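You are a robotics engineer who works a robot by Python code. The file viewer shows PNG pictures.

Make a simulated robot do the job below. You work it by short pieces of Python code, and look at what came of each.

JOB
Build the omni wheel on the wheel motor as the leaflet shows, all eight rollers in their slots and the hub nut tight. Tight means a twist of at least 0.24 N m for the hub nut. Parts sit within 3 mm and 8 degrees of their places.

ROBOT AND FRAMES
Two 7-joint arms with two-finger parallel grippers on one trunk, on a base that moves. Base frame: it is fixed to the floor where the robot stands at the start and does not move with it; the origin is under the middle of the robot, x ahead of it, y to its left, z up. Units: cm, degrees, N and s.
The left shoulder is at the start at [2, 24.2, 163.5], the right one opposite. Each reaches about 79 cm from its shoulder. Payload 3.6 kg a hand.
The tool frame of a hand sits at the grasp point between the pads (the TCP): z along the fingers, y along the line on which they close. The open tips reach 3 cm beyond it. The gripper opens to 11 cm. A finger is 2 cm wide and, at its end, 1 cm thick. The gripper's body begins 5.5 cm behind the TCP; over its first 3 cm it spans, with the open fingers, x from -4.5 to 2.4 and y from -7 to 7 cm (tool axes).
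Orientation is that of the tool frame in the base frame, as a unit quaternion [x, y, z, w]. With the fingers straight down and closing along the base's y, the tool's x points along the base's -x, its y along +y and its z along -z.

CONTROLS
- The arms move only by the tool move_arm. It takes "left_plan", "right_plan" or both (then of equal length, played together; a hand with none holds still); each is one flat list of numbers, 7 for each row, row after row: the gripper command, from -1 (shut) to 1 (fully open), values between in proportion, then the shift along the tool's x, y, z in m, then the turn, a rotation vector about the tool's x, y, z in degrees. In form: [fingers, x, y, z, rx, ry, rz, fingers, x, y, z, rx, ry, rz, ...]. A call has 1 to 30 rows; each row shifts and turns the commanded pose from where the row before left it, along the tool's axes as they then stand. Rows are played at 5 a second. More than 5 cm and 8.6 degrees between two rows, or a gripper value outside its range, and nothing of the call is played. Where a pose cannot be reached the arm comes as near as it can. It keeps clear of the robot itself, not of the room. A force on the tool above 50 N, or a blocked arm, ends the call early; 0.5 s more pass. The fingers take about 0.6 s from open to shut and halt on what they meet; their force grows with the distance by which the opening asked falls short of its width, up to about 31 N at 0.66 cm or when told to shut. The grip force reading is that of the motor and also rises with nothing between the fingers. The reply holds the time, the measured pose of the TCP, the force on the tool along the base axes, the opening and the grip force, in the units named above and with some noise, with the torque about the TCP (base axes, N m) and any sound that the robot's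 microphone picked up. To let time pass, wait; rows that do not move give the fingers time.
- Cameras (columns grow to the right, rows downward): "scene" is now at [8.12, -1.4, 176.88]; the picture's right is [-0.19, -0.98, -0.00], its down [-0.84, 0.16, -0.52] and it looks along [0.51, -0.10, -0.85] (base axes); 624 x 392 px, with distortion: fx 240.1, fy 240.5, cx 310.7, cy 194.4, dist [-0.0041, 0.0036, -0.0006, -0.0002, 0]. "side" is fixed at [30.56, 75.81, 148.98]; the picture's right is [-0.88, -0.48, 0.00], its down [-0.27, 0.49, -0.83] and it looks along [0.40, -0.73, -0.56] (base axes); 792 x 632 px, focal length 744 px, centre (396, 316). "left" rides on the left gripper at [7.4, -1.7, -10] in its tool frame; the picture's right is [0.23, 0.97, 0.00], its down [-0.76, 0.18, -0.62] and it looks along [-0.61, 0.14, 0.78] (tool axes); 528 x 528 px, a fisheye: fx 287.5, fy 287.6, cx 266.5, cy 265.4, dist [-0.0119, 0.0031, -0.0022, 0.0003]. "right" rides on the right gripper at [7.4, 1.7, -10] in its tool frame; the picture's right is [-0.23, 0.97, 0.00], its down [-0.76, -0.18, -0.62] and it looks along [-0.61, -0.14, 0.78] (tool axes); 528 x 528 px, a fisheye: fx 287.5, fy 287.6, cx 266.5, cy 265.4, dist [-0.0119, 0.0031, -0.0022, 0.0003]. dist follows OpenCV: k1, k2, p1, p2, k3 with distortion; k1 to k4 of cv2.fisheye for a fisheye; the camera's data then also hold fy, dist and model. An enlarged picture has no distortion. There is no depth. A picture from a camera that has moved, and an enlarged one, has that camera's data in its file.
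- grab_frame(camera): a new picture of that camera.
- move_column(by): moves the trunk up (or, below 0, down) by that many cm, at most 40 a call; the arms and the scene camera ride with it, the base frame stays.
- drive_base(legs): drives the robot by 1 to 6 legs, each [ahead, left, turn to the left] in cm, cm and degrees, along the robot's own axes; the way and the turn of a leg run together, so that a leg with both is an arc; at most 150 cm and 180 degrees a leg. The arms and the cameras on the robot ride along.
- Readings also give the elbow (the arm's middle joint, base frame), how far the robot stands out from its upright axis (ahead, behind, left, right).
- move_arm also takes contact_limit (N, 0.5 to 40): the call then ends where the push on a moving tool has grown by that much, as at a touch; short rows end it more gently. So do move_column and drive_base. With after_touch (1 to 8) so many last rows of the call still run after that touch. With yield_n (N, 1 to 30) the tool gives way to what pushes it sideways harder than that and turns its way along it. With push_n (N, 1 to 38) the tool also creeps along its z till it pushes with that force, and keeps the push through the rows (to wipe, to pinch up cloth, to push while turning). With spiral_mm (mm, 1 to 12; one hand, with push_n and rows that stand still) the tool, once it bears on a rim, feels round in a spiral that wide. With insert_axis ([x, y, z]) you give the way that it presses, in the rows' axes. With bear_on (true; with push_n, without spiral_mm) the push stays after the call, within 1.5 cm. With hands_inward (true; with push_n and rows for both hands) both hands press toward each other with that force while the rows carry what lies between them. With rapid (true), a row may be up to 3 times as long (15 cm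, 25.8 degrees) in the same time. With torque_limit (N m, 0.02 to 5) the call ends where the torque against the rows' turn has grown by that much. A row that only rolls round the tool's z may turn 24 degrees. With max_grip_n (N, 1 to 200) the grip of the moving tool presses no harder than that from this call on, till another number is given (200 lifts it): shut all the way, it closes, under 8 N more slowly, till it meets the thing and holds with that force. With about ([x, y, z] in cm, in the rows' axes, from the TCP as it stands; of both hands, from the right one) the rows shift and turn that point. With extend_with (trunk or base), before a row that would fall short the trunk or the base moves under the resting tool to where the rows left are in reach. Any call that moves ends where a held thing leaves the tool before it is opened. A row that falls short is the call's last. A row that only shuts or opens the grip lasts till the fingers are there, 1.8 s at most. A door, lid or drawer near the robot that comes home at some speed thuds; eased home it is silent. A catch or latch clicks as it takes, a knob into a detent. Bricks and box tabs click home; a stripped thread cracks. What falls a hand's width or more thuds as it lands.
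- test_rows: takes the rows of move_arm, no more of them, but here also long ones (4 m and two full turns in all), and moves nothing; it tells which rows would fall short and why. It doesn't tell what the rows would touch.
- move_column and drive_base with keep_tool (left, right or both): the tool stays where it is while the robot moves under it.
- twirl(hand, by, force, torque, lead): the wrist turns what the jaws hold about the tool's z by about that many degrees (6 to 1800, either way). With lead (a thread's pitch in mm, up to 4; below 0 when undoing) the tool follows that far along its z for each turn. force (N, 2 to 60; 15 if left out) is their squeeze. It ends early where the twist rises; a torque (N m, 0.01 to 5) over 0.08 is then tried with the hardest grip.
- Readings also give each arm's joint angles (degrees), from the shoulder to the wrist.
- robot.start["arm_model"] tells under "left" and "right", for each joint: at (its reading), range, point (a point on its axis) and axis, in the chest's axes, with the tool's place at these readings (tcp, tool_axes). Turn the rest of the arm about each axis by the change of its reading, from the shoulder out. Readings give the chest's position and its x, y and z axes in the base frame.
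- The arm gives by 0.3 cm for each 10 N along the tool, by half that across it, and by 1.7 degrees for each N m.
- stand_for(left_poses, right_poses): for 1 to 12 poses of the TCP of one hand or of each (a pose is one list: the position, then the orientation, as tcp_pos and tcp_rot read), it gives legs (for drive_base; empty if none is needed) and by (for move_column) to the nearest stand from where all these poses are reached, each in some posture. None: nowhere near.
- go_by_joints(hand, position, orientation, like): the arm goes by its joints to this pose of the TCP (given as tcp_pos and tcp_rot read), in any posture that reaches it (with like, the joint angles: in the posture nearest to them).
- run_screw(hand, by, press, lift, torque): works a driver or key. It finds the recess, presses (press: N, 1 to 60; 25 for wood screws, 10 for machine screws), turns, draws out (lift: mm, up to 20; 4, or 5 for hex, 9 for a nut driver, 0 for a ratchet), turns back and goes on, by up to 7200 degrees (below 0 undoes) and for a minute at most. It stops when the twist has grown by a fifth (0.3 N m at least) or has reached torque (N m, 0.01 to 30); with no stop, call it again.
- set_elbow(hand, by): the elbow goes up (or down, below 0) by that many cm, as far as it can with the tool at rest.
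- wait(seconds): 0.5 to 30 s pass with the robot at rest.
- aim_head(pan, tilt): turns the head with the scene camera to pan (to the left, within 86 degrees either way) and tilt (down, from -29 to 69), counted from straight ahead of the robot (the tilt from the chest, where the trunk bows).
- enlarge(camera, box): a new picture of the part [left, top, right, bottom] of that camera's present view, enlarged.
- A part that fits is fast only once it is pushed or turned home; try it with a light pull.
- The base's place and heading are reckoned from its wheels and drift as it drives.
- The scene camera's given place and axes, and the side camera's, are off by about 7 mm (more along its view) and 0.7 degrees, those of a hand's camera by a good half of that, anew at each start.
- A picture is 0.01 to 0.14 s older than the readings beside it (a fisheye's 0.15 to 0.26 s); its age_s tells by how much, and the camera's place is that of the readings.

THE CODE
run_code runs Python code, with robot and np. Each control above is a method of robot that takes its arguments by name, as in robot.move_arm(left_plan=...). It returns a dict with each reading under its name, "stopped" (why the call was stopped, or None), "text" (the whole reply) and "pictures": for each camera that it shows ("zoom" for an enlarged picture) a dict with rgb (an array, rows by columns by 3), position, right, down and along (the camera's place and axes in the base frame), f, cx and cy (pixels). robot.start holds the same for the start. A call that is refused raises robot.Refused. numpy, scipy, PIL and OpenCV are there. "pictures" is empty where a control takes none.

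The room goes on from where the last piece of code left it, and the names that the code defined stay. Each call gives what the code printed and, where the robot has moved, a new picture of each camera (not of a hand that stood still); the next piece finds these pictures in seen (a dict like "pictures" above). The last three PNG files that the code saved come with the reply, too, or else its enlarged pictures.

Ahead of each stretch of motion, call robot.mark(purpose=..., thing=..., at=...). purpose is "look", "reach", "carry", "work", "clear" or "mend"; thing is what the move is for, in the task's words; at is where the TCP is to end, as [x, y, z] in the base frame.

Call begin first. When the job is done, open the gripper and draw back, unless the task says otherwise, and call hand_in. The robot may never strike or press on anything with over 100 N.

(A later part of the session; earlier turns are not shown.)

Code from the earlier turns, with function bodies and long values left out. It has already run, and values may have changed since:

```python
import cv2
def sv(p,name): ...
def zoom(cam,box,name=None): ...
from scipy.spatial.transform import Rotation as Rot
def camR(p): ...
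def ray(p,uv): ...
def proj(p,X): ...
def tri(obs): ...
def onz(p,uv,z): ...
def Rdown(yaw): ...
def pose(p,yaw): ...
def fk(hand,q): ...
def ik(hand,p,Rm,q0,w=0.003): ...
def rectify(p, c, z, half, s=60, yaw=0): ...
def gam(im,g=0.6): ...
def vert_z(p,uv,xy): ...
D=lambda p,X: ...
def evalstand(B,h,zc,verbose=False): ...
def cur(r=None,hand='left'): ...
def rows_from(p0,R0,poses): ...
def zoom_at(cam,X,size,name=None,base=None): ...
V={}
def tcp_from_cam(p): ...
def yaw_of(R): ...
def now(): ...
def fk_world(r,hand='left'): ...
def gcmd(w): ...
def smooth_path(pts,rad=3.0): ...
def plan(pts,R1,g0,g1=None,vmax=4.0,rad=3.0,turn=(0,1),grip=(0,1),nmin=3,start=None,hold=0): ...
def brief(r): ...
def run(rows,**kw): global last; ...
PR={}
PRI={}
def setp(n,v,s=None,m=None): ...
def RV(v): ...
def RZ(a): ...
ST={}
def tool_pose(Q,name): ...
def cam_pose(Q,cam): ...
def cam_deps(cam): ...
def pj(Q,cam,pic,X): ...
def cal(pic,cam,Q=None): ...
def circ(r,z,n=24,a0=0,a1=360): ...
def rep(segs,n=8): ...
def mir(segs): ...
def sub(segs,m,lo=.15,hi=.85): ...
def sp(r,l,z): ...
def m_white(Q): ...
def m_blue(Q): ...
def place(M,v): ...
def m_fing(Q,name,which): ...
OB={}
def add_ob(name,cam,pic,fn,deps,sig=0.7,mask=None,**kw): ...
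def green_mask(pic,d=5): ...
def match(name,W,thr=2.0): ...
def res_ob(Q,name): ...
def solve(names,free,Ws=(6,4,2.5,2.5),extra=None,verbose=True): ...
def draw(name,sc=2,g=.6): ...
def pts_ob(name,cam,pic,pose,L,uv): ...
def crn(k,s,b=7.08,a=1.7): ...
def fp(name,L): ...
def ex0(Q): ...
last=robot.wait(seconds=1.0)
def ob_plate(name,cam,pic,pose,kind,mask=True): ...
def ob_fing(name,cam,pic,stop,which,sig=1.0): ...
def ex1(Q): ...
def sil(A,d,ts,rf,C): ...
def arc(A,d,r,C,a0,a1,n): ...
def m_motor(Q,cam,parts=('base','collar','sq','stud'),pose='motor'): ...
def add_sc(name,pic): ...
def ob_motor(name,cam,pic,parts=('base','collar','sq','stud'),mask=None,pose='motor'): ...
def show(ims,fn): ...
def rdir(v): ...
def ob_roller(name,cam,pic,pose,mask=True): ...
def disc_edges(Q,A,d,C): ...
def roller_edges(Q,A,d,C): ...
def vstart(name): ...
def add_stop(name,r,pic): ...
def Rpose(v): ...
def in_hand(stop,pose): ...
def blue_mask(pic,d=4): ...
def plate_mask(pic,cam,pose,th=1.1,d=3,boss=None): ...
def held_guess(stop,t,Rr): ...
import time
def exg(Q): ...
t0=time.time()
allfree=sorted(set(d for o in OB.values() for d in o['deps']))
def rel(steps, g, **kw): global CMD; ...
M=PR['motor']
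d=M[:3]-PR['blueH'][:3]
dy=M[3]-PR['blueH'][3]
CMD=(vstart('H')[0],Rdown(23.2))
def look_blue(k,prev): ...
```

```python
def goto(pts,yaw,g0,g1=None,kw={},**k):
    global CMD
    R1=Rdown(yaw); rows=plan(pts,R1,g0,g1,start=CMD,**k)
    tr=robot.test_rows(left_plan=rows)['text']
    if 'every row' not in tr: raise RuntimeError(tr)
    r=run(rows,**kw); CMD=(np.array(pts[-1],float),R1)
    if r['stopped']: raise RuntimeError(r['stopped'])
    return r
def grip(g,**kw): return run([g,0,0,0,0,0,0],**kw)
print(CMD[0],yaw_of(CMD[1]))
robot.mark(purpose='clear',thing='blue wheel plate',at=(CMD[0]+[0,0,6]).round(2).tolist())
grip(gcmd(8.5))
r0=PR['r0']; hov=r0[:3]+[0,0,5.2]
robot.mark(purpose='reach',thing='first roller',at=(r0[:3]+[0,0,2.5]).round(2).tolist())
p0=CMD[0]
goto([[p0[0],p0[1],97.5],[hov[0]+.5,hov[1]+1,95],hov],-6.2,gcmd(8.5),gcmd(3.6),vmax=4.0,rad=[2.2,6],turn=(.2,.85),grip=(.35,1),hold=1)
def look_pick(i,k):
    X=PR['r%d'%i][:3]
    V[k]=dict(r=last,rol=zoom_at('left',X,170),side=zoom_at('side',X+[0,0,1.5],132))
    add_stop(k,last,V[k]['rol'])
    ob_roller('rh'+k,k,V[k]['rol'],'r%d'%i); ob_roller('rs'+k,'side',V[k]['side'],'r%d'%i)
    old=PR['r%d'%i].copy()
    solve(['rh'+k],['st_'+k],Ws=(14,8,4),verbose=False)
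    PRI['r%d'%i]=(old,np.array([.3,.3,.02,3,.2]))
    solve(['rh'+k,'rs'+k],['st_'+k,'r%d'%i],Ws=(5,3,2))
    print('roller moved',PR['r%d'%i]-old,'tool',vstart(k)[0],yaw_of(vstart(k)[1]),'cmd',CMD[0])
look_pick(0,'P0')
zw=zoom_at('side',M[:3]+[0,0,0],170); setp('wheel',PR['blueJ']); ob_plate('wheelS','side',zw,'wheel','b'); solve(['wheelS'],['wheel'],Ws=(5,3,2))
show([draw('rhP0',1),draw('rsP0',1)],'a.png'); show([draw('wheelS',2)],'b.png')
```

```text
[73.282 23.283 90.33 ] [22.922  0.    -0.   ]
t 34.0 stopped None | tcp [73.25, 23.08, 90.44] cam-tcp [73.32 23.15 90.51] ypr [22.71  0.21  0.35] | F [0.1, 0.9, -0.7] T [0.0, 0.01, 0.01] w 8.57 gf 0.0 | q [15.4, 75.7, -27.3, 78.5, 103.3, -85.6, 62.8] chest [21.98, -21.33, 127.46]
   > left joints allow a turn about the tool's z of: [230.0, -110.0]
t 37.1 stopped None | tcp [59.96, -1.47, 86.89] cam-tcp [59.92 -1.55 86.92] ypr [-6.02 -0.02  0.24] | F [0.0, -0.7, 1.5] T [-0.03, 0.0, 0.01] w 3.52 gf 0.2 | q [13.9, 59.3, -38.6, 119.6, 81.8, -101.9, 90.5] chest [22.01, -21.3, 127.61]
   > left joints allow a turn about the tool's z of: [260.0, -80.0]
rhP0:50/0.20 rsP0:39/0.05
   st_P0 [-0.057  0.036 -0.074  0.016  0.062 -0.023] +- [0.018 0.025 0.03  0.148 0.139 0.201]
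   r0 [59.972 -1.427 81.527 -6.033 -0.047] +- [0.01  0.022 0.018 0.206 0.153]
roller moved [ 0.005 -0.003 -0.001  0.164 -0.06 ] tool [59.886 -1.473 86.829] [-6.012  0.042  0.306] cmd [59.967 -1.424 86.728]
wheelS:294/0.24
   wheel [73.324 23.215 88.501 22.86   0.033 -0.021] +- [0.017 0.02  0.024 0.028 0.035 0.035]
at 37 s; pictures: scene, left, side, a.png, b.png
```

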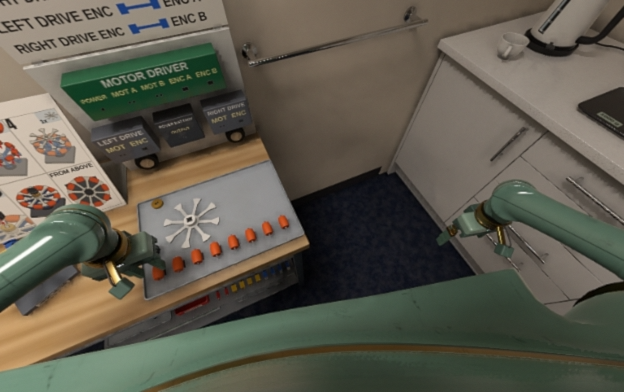

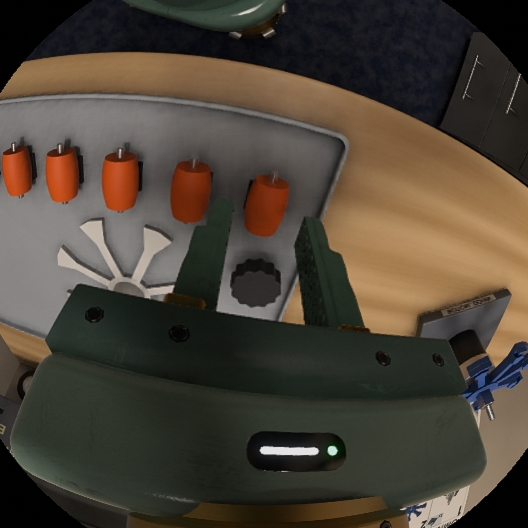

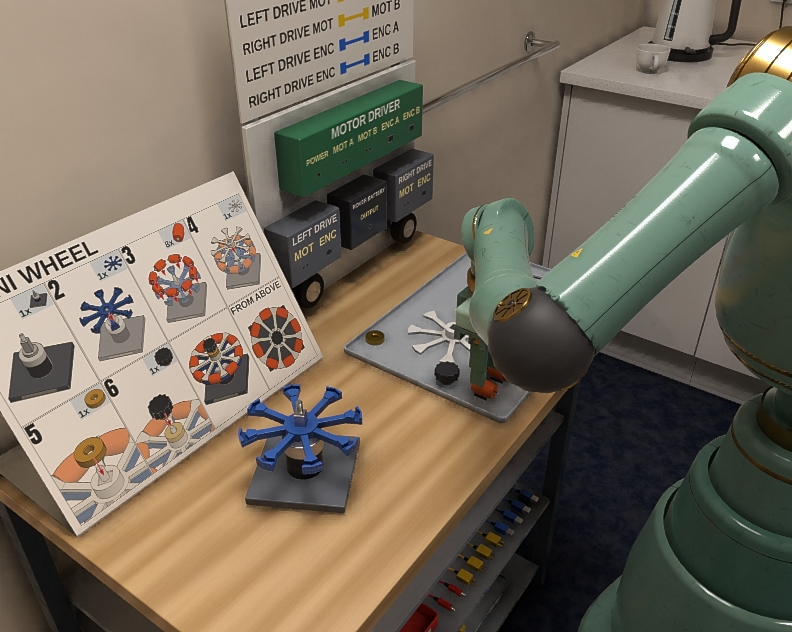

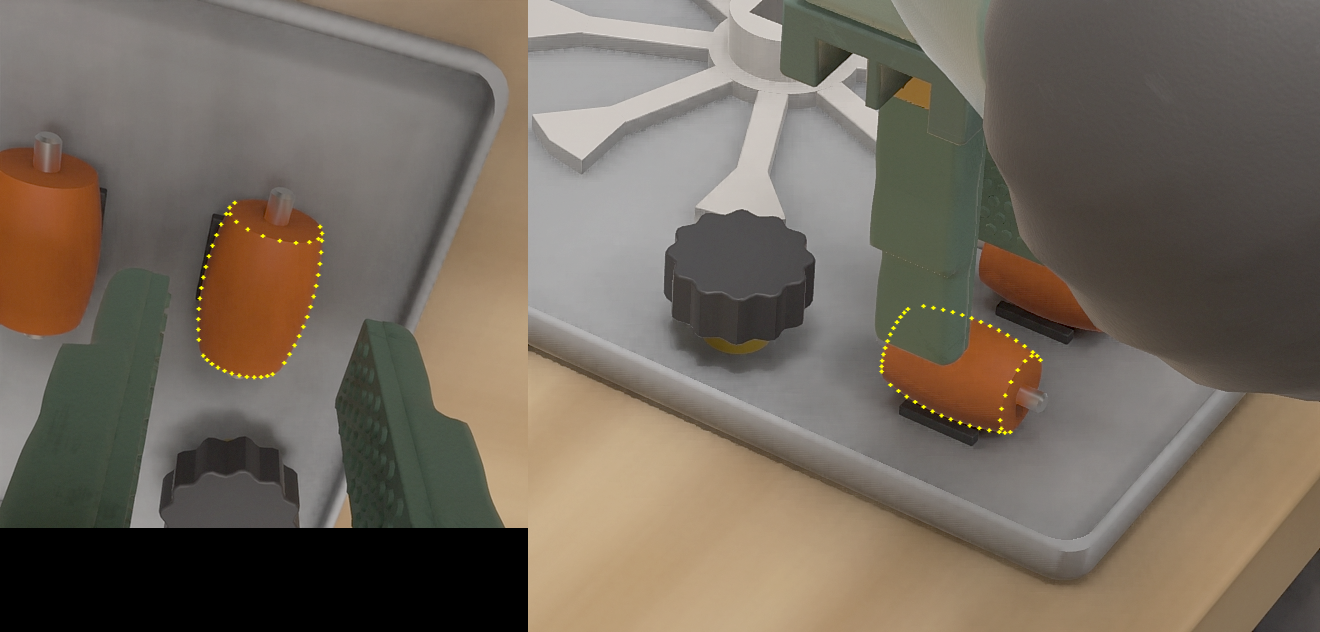

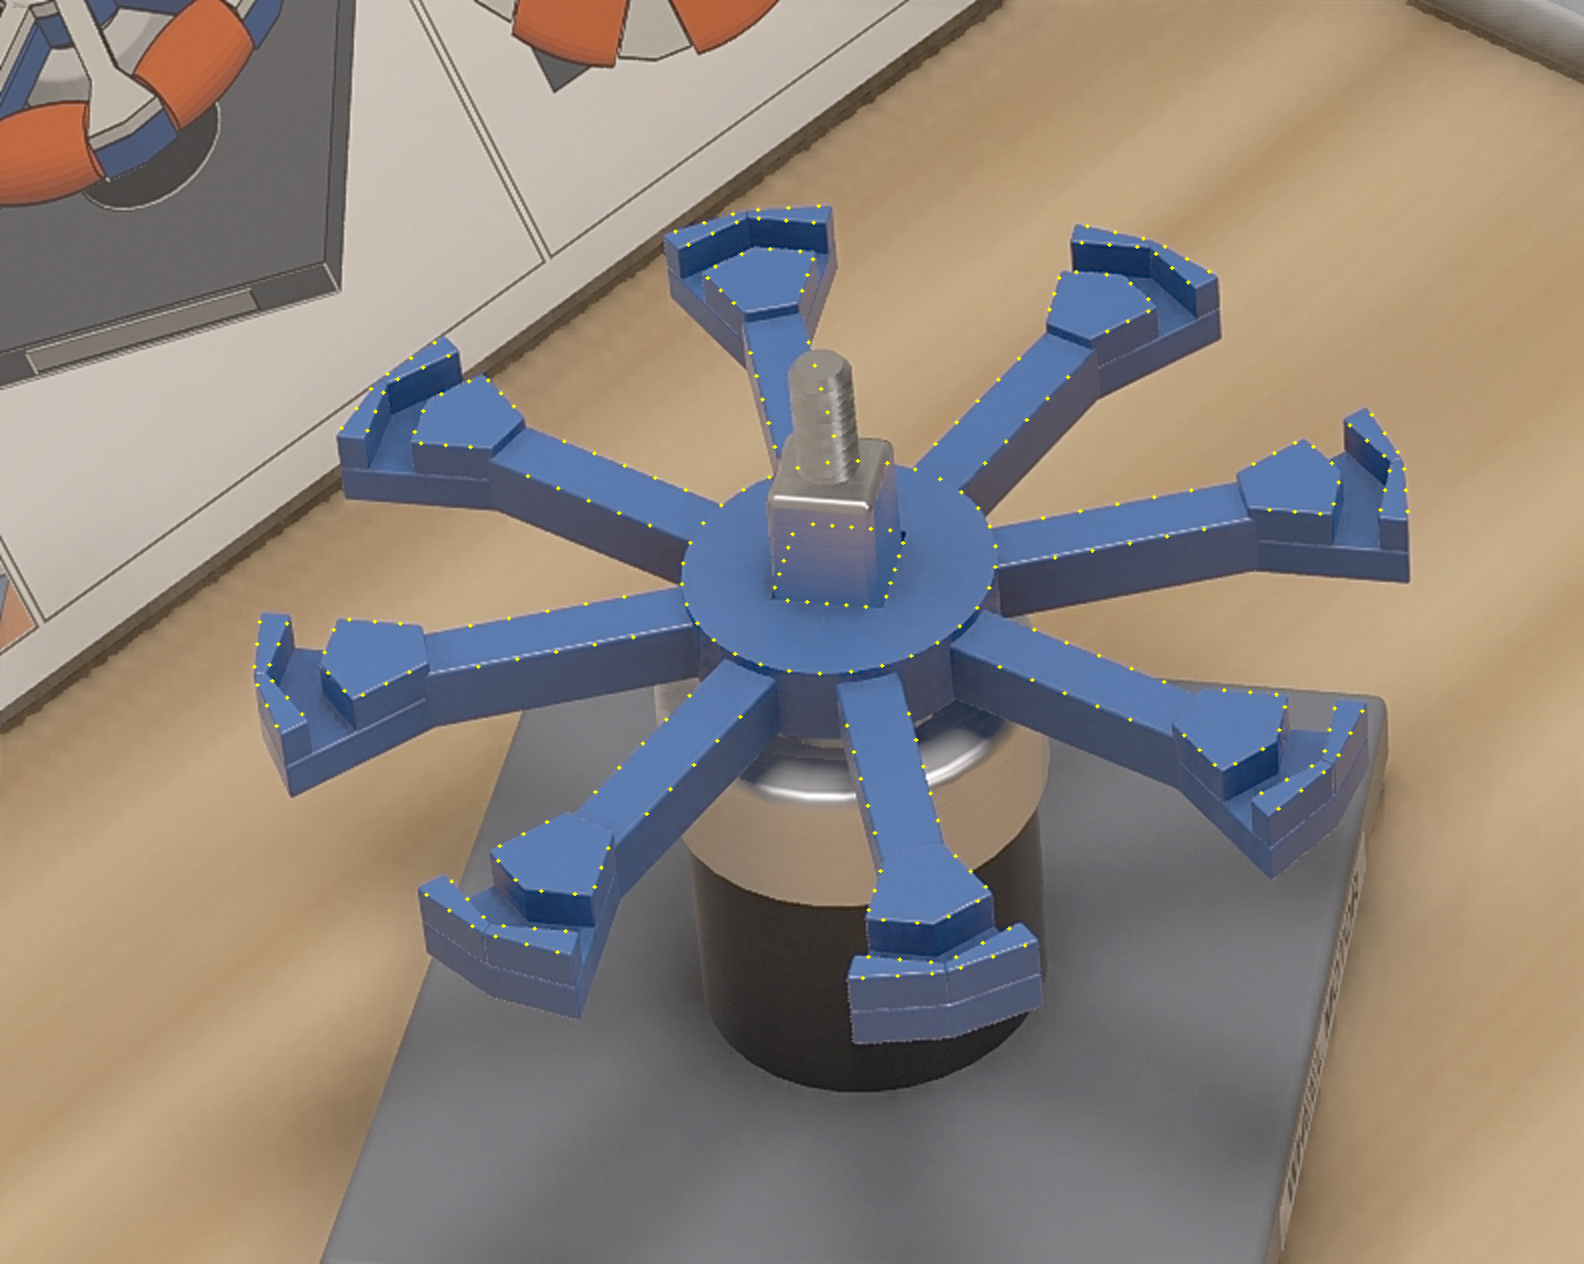

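```python
def sync(k):
    global CMD
    CMD=(vstart(k)[0],CMD[1])
def held_roller_ob(name,cam,pic,stop,par,mask=None):
    def fn(Q):
        p,R=tool_pose(Q,stop); v=Q[par]; return roller_edges(Q,p+R@v[:3],R@rdir(v),cam_pose(Q,cam)[0])
    add_ob(name,cam,pic,fn,[par,'dr','st_'+stop],mask=green_mask(pic,2) if mask is None else mask)
def pick_roller(i):
    k='P%d'%i; sync(k); X=PR['r%d'%i]; tg=X[:3]+[0,0,2.5]
    goto([tg+[0,0,1.5],tg],yaw_of(CMD[1])[0],gcmd(3.6),vmax=1.3,rad=.8)
    grip(-1,max_grip_n=12)
    k='G%d'%i; V[k]=dict(r=last,rol=zoom_at('left',X[:3],150)); add_stop(k,last,V[k]['rol'])
    setp('h%d'%i,[0,0,2.5,0,0],[.2,.05,.1,2,2]); held_roller_ob('hr'+k,k,V[k]['rol'],k,'h%d'%i); solve(['hr'+k],['h%d'%i],Ws=(8,5,3,2))
pick_roller(0)
show([draw('hrG0',2)],'a.png')
RS=6.408
def slot(j):
    w=PR['wheel']; th=w[3]+45*j; c=place(np.array([RZ(45*j)@[RS,0,0]]),w)[0]
    psi=(th+90+90)%180-90
    return c,th,psi
for j in range(8):
    c,th,psi=slot(j); p0=CMD[0]
    rows=plan([p0+[0,0,9],[c[0],c[1],97.5],c+[0,0,4.0],c+[0,0,2.2]],Rdown(psi),-1,start=CMD,vmax=4.2,rad=[6,3,1],turn=(.1,.85))
    print(j,c,round(th),round(psi,1),len(rows)//7,robot.test_rows(left_plan=rows)['text'])
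```

```text
t 38.4 stopped None | tcp [59.89, -1.38, 83.91] cam-tcp [59.92 -1.43 83.97] ypr [-6.03  0.05  0.22] | F [-0.1, -0.2, -0.4] T [0.0, 0.02, -0.01] w 3.52 gf 0.1 | q [12.3, 56.6, -39.4, 115.2, 77.0, -98.1, 86.7] chest [22.0, -21.3, 127.61]
   > left joints allow a turn about the tool's z of: [260.0, -90.0]
t 39.4 stopped None | tcp [60.07, -1.55, 83.96] cam-tcp [59.97 -1.46 84.07] ypr [-6.04  0.1   0.27] | F [-1.0, 0.1, 0.2] T [0.03, 0.01, 0.02] w 2.22 gf 9.1 | q [12.6, 56.5, -39.4, 115.0, 77.2, -98.3, 86.7] chest [21.99, -21.3, 127.61]
   > left joints allow a turn about the tool's z of: [260.0, -90.0]
hrG0:42/0.16
   h0 [ 0.088 -0.018  2.424 -0.075  0.13 ] +- [0.015 0.005 0.021 0.136 0.223]
0 [79.229 25.704 88.504] 23 -67.1 14 every row is in reach
1 [75.739 29.15  88.505] 68 -22.1 14 every row is in reach
2 [70.834 29.119 88.503] 113 22.9 13 every row is in reach
3 [67.388 25.63  88.5  ] 158 67.9 15 every row is in reach
4 [67.419 20.725 88.497] 203 -67.1 13 every row is in reach
5 [70.909 17.279 88.496] 248 -22.1 11 every row is in reach
6 [75.813 17.31  88.498] 293 22.9 12 every row is in reach
7 [79.259 20.8   88.501] 338 67.9 15 every row is in reach
at 39 s; pictures: scene, left, side, a.png
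```

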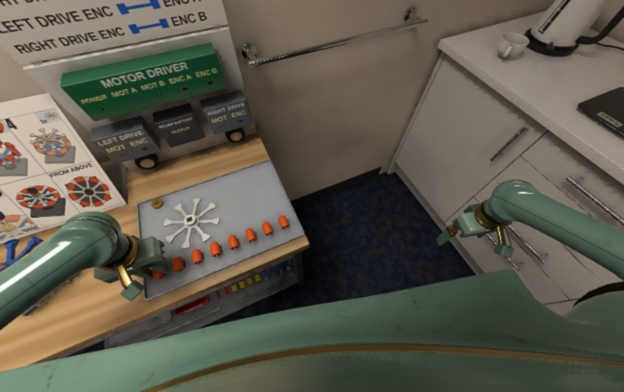

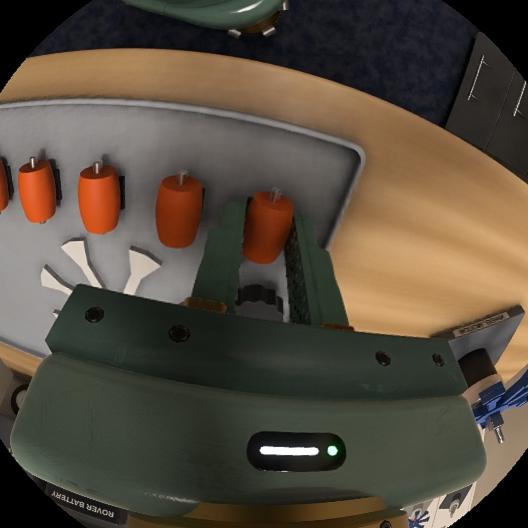

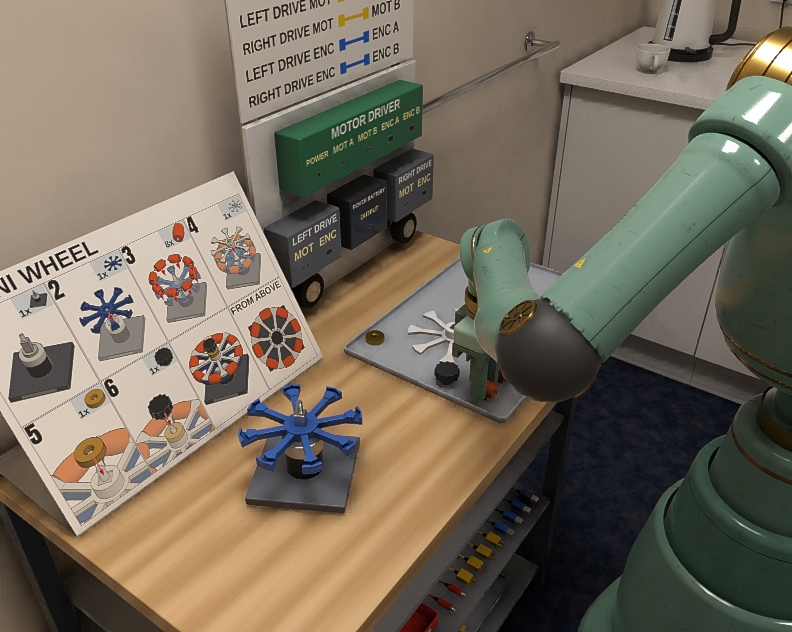

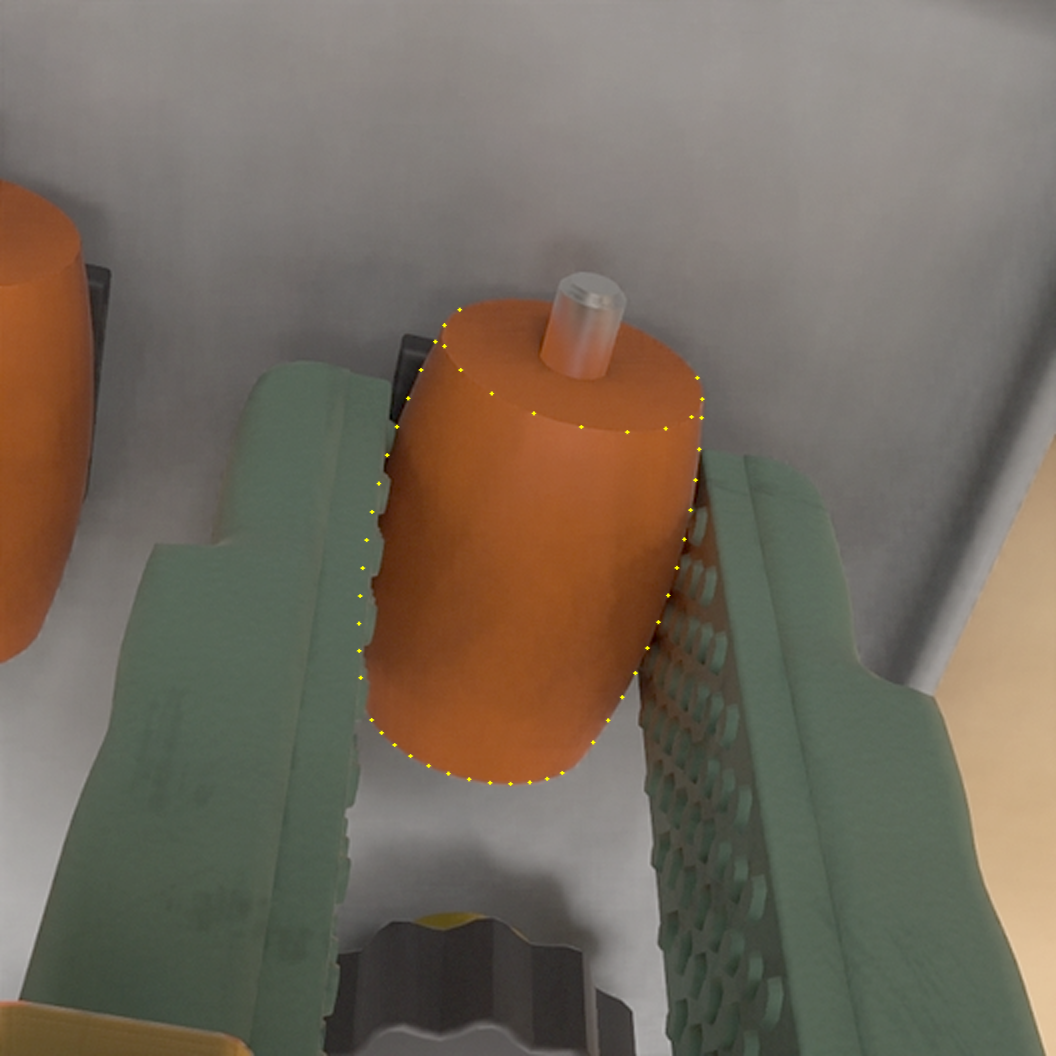

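```python
def orange_mask(pic,d=3):
    a=cv2.GaussianBlur(pic['rgb'],(0,0),1.0).astype(float); m=(a[...,0]>a[...,1]*1.9+2)
    m=cv2.morphologyEx(m.astype(np.uint8),cv2.MORPH_OPEN,np.ones((3,3),np.uint8)); return cv2.dilate(m,np.ones((2*d+1,2*d+1),np.uint8))>0
def seg_dist(a,b,c):
    a,b,c=[np.array(x[:2],float) for x in (a,b,c)]; t=np.clip((c-a)@(b-a)/((b-a)@(b-a)),0,1); return np.linalg.norm(a+t*(b-a)-c)
NAMES=['first','second','third','fourth','fifth','sixth','seventh','eighth']
def carry_roller(i,j,bias=(0,0,0)):
    c,th,psi=slot(j); p0=CMD[0]; off=Rdown(psi).apply(PR['h%d'%i][:3]); hov=c+[0,0,1.5]-off+np.array(bias)
    H=97.5 if seg_dist(p0,c,M)<5 else 95.8
    u=np.r_[(hov-p0)[:2],0]; L=np.linalg.norm(u); u/=L
    mid=hov-u*min(15,L*.55); mid[2]=H
    robot.mark(purpose='carry',thing=NAMES[i]+' roller',at=(c-off-[0,0,.27]).round(2).tolist())
    goto([p0+[0,0,7],mid,[hov[0],hov[1],H],hov],psi,-1,vmax=4.0,rad=[4.5,6,2.5],turn=(.1,.88),hold=1)
def look_place(i,j,k,fn=None):
    c,th,psi=slot(j); p,R=cur(); X=p+R.apply(PR['h%d'%i][:3])
    V[k]=dict(r=last,rol=zoom_at('left',(X+c)/2,170),wide=zoom_at('left',(c*.6+M[:3]*.4),320),side=zoom_at('side',c*.5+M[:3]*.5+[0,0,1],150))
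    add_stop(k,last,V[k]['rol'])
    for nm,cam,pic in (('w1',k,V[k]['rol']),('w2',k,V[k]['wide']),('w3','side',V[k]['side'])):
        ob_plate(nm+k,cam,pic,'wheel','b'); OB[nm+k]['mask']=green_mask(pic,3)|orange_mask(pic)|~blue_mask(pic,8)
    PRI['wheel']=(PR['wheel'].copy(),np.array([.02,.02,.01,.3,.3,.3])); w0=PR['wheel'].copy()
    h='h%d'%i; PRI[h]=(PR[h].copy(),np.array([.05,.03,.05,1,1]))
    held_roller_ob('hr'+k,k,V[k]['rol'],k,h); held_roller_ob('hs'+k,'side',V[k]['side'],k,h,mask=green_mask(V[k]['side'],2)|~orange_mask(V[k]['side'],4))
    solve(['w3'+k],['wheel'],Ws=(5,3),verbose=False)
    solve(['w2'+k],['st_'+k],Ws=(7,4),verbose=False); solve(['hr'+k],[h],Ws=(6,3),verbose=False)
    names=['w1'+k,'w2'+k,'w3'+k,'hr'+k,'hs'+k]
    solve(names,['st_'+k,h,'wheel'],Ws=(4,3,2),verbose=False)
    print('   fit',' '.join('%d/%.2f'%(len(res_ob(PR,n)),np.median(np.abs(res_ob(PR,n)))*.7) for n in names if len(res_ob(PR,n))),'wheel d',(PR['wheel']-w0).round(2),'h',PR[h].round(2))
    c,th,psi=slot(j); p,R=tool_pose(PR,k); X=p+R@PR[h][:3]; d=R@rdir(PR[h]); e=RZ(-th)@(X-c); dl=RZ(-th)@d; dl*=np.sign(dl[1])
    ye=np.degrees(np.arctan2(-dl[0],dl[1])); pe=np.degrees(np.arcsin(dl[2]))
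    print('   roller-slot radial %.3f tang %.3f z %.3f yaw %.2f pitch %.2f'%(*e,ye,pe),'| tool-cmd',(p-CMD[0]).round(2),'ypr',yaw_of(Rot.from_matrix(R)).round(2))
    if fn: show([draw('hr'+k,1),draw('w2'+k,1),draw('hs'+k,1)],fn)
    return X-c,ye,e
carry_roller(0,5)
err,ye,e=look_place(0,5,'Q0','a.png')
```

```text
t 41.9 stopped None | tcp [71.07, 17.12, 92.46] cam-tcp [71.12 17.28 92.39] ypr [-21.9    0.18   0.23] | F [0.1, -0.3, -0.4] T [0.0, 0.01, 0.01] w 2.23 gf 12.4 | q [11.2, 78.3, -24.6, 93.8, 102.2, -87.5, 32.8] chest [22.02, -21.3, 127.57]
   > left joints allow a turn about the tool's z of: [200.0, -140.0]
   fit 53/0.26 249/0.24 258/0.24 41/0.20 28/0.55 wheel d [-0.01  0.    0.   -0.03  0.05 -0.02] h [ 0.12 -0.02  2.39 -0.12  0.22]
   roller-slot radial -0.101 tang 0.145 z 1.555 yaw 0.32 pitch -0.40 | tool-cmd [0.2  0.03 0.02] ypr [-21.97   0.12   0.18]
at 42 s; pictures: scene, left, side, a.png
```

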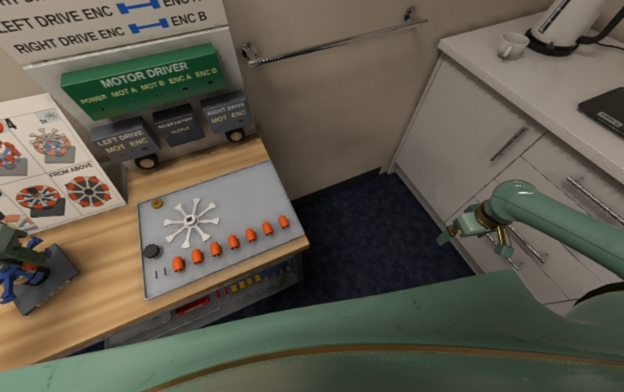

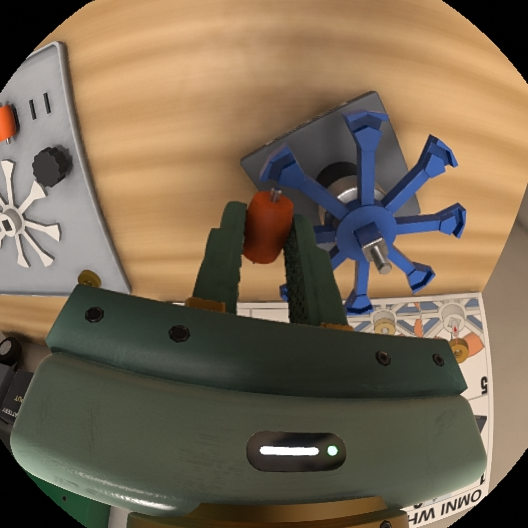

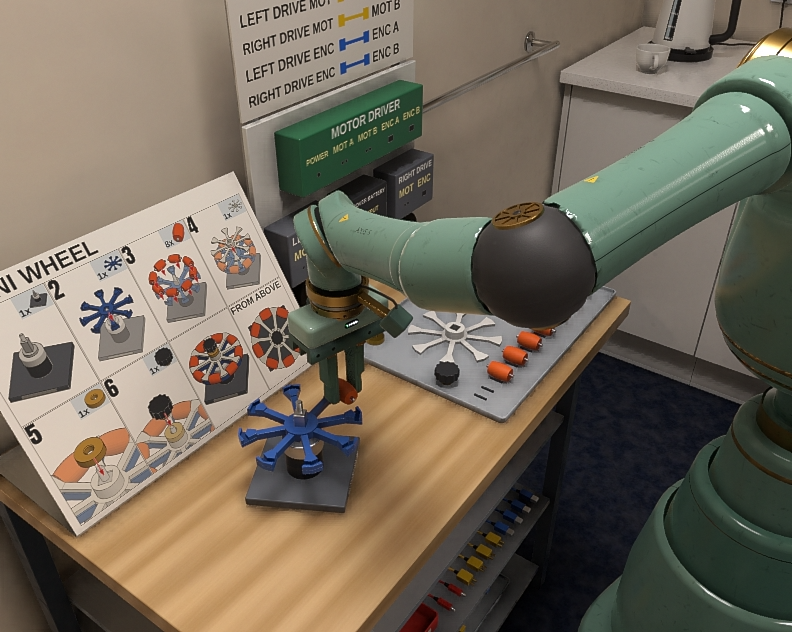

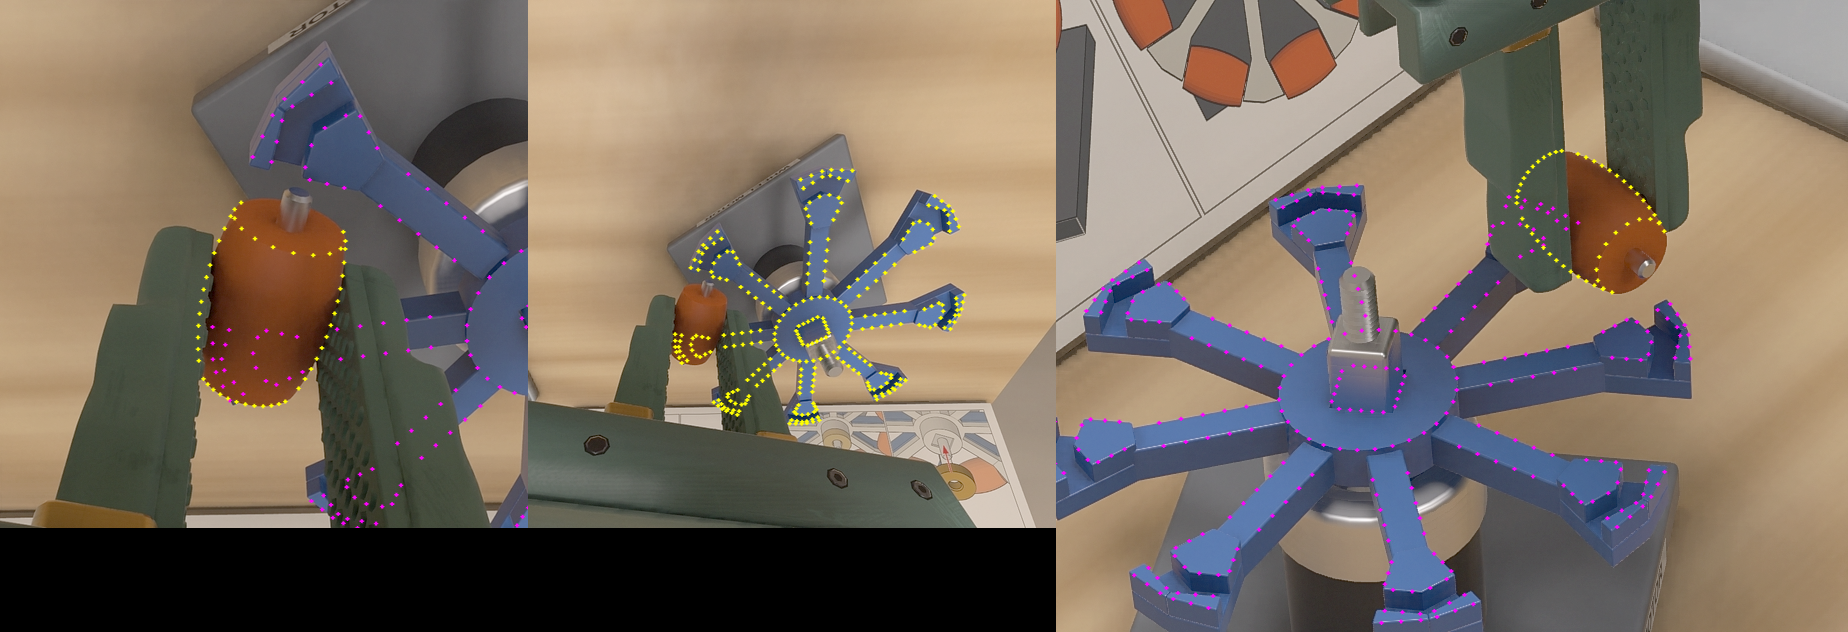

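```python
def lower1(k,err,ye,zt=.42):
    sync(k); dz=zt-err[2]; y=-ye if abs(ye)>.5 else 0
    return rel([(-err[0]*.8,-err[1]*.8,dz*.15,y),(-err[0]*.2,-err[1]*.2,dz*.25,0),(0,0,dz*.35,0),(0,0,dz*.25,0),(0,0,0,0)],-1,contact_limit=4)
lower1('Q0',err,ye)
err,ye,e=look_place(0,5,'R0','a.png')
show([gam(zoom_at('left',slot(5)[0]+RZ(slot(5)[1])@[0,-1.9,.3],70)['rgb']),gam(zoom_at('side',slot(5)[0],100)['rgb'])],'b.png')
```

```text
t 43.0 stopped None | tcp [70.86, 17.11, 91.41] cam-tcp [70.96 17.13 91.35] ypr [-21.89   0.2    0.23] | F [1.0, 0.3, -0.3] T [-0.02, 0.01, 0.02] w 2.23 gf 12.4 | q [10.7, 77.2, -25.0, 93.1, 100.8, -86.4, 32.1] chest [22.02, -21.29, 127.56]
   > left joints allow a turn about the tool's z of: [200.0, -140.0]
   fit 58/0.26 256/0.24 259/0.23 38/0.38 22/0.56 wheel d [ 0.    0.   -0.    0.02  0.02 -0.01] h [ 0.06 -0.01  2.47 -0.5  -0.25]
   roller-slot radial -0.022 tang 0.018 z 0.421 yaw 0.69 pitch 0.02 | tool-cmd [-0.03  0.01  0.08] ypr [-21.96   0.14   0.29]
at 43 s; pictures: scene, left, side, a.png, b.png
```

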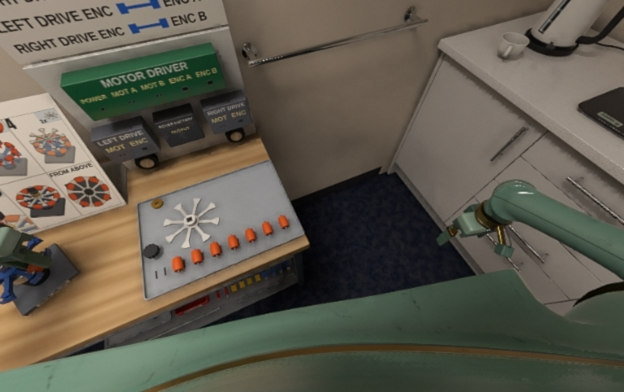

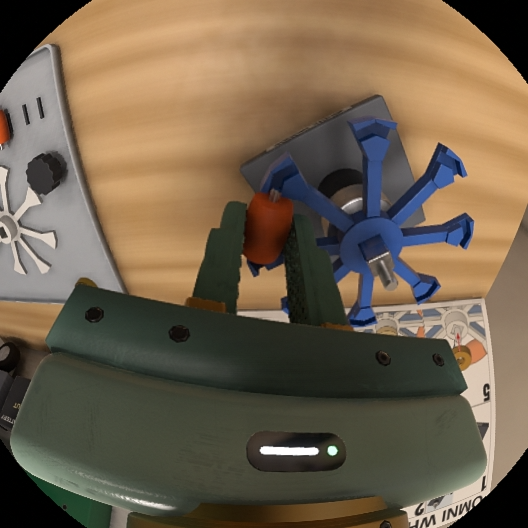

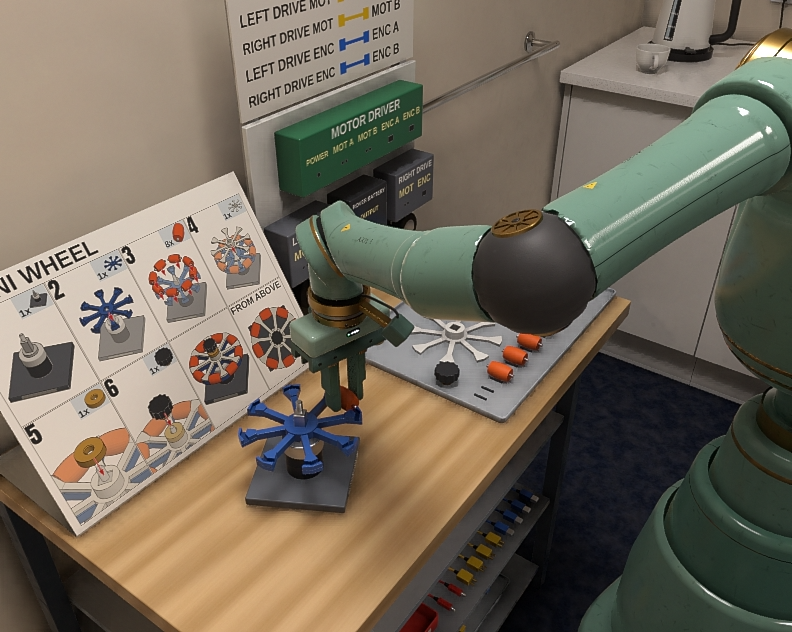

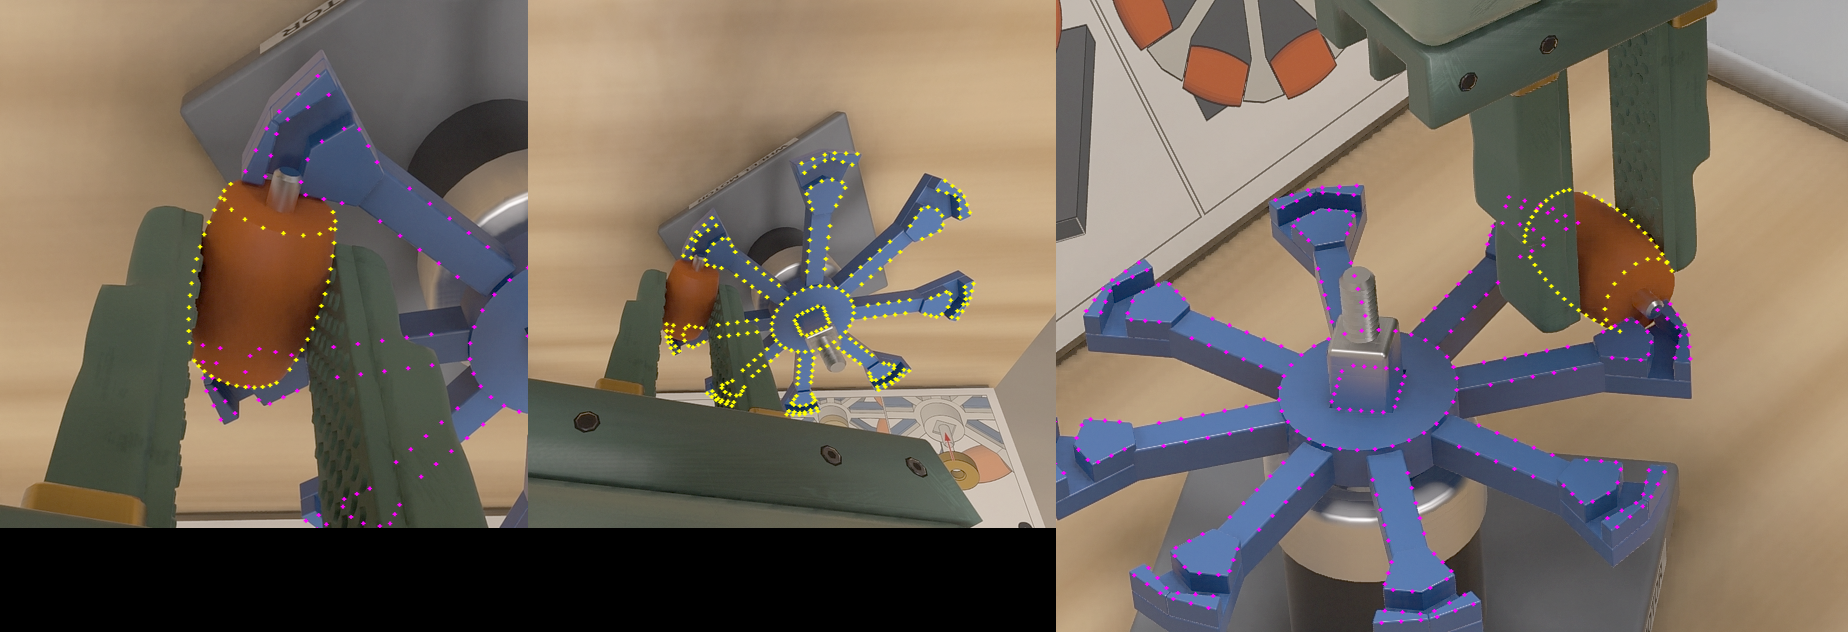

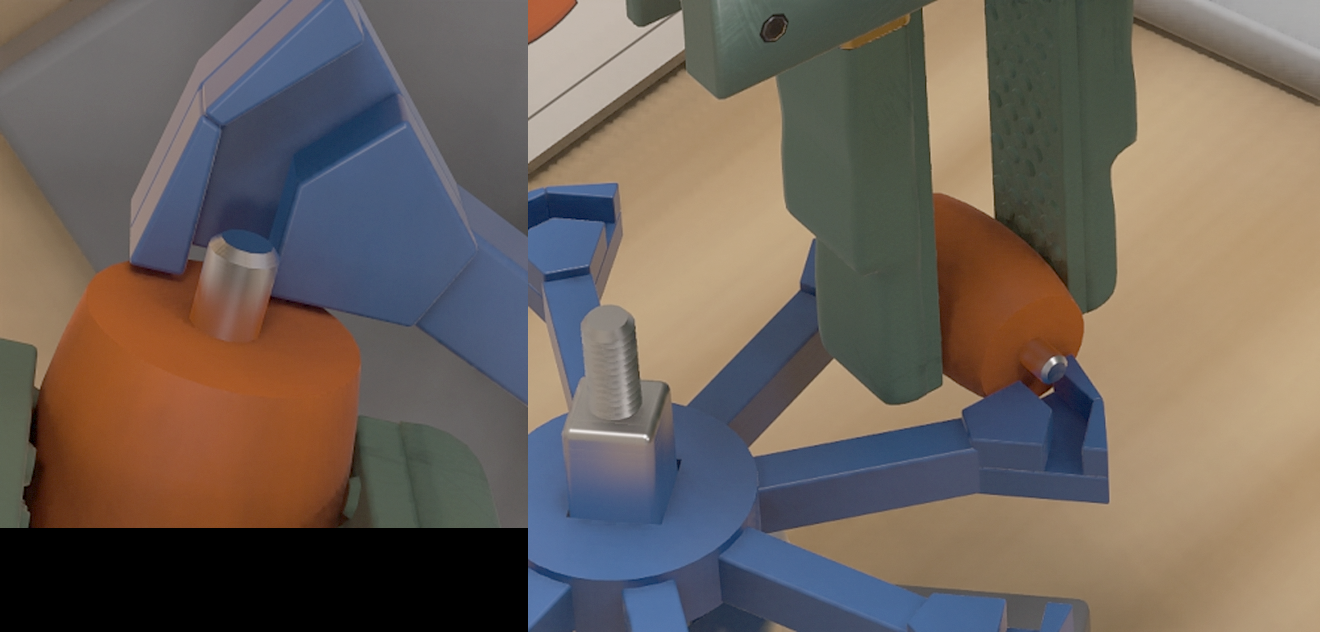

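```python
def fing_occ(stop,cam,X):
    p,R=tool_pose(PR,stop); C=(cam_pose(PR,cam)[0]-p)@R; Xl=(X-p)@R; w=ST[stop]['w']/2; occ=np.zeros(len(X),bool); D=C-Xl
    boxes=[]
    for s in (1,-1):
        for y1,z1,hx in ((1.15,3.05,1.1),(1.75,.9,1.15)):
            ys=sorted([s*(w+.02),s*(w+y1)]); boxes.append(([-hx,ys[0],-5.5],[hx,ys[1],z1]))
    boxes.append(([-2.3,-7,-11],[2.3,7,-5.5]))
    L=np.linalg.norm(D,axis=1)
    for lo,hi in boxes:
        t1=(np.array(lo)-Xl)/D; t2=(np.array(hi)-Xl)/D; tn=np.minimum(t1,t2).max(1); tf=np.maximum(t1,t2).min(1)
        occ|=(tf>np.maximum(tn,0))&(tn<1)&(tf*L>.6)
    return occ
_match0=match
def match(name,W,thr=2.0):
    _match0(name,W,thr); o=OB[name]
    if o.get('stop') and o.get('points') is None:
        occ=fing_occ(o['stop'],o['cam'],o['fn'](PR).mean(1)); keep=~occ[o['ok']]
        o.update(ok=o['ok']&~occ,n=o['n'][keep],m=o['m'][keep])
_hro=held_roller_ob
def held_roller_ob(name,cam,pic,stop,par,mask=None):
    _hro(name,cam,pic,stop,par,mask if mask is not None else np.zeros(pic['rgb'].shape[:2],bool)); OB[name]['stop']=stop
for k in ('G0','Q0','R0'):
    held_roller_ob('hr'+k,k,V[k]['rol'],k,'h0'); PRI['h0']=(np.array([0,0,2.5,0,0]),np.array([.3,.3,.3,3,3])); solve(['hr'+k],['h0'],Ws=(4,3,2))
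def lower2(k,err,ye,zt=-.27):
    sync(k); dz=zt-err[2]
    return rel([(-err[0],-err[1],dz*.15,0),(0,0,dz*.3,0),(0,0,dz*.33,0),(0,0,dz*.22,0),(0,0,0,0)],-1,contact_limit=4)
lower2('R0',err,ye)
err,ye,e=look_place(0,5,'S0','a.png')
def pinview(j,fn):
    c,th,psi=slot(j); show([gam(zoom_at('left',c+Rdown(psi).apply([1.9,0,0]),70)['rgb']),gam(zoom_at('side',c,100)['rgb'])],fn)
pinview(5,'b.png')
```

```text
hrG0:39/0.14
   h0 [ 0.088 -0.018  2.425 -0.077  0.091] +- [0.016 0.005 0.022 0.143 0.232]
hrQ0:38/0.11
   h0 [ 0.079 -0.015  2.443 -0.049 -0.087] +- [0.018 0.006 0.026 0.176 0.283]
hrR0:35/0.14
   h0 [ 0.077 -0.015  2.441 -0.184 -0.132] +- [0.018 0.006 0.026 0.206 0.316]
t 44.2 stopped None | tcp [70.79, 17.18, 90.64] cam-tcp [70.93 17.16 90.64] ypr [-21.86   0.09   0.1 ] | F [0.8, 0.9, 0.6] T [-0.01, -0.03, 0.0] w 2.23 gf 12.1 | q [10.7, 76.3, -25.3, 92.5, 99.7, -85.9, 31.9] chest [22.01, -21.29, 127.57]
   > left joints allow a turn about the tool's z of: [200.0, -140.0]
   fit 60/0.27 252/0.24 253/0.24 37/0.23 22/0.24 wheel d [-0.02 -0.01 -0.    0.39  0.04  0.01] h [ 0.08 -0.01  2.43 -0.19 -0.2 ]
   roller-slot radial 0.053 tang -0.066 z -0.303 yaw 0.05 pitch -0.09 | tool-cmd [-0.03 -0.05 -0.08] ypr [-21.9    0.25   0.15]
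at 44 s; pictures: scene, left, side, a.png, b.png
```

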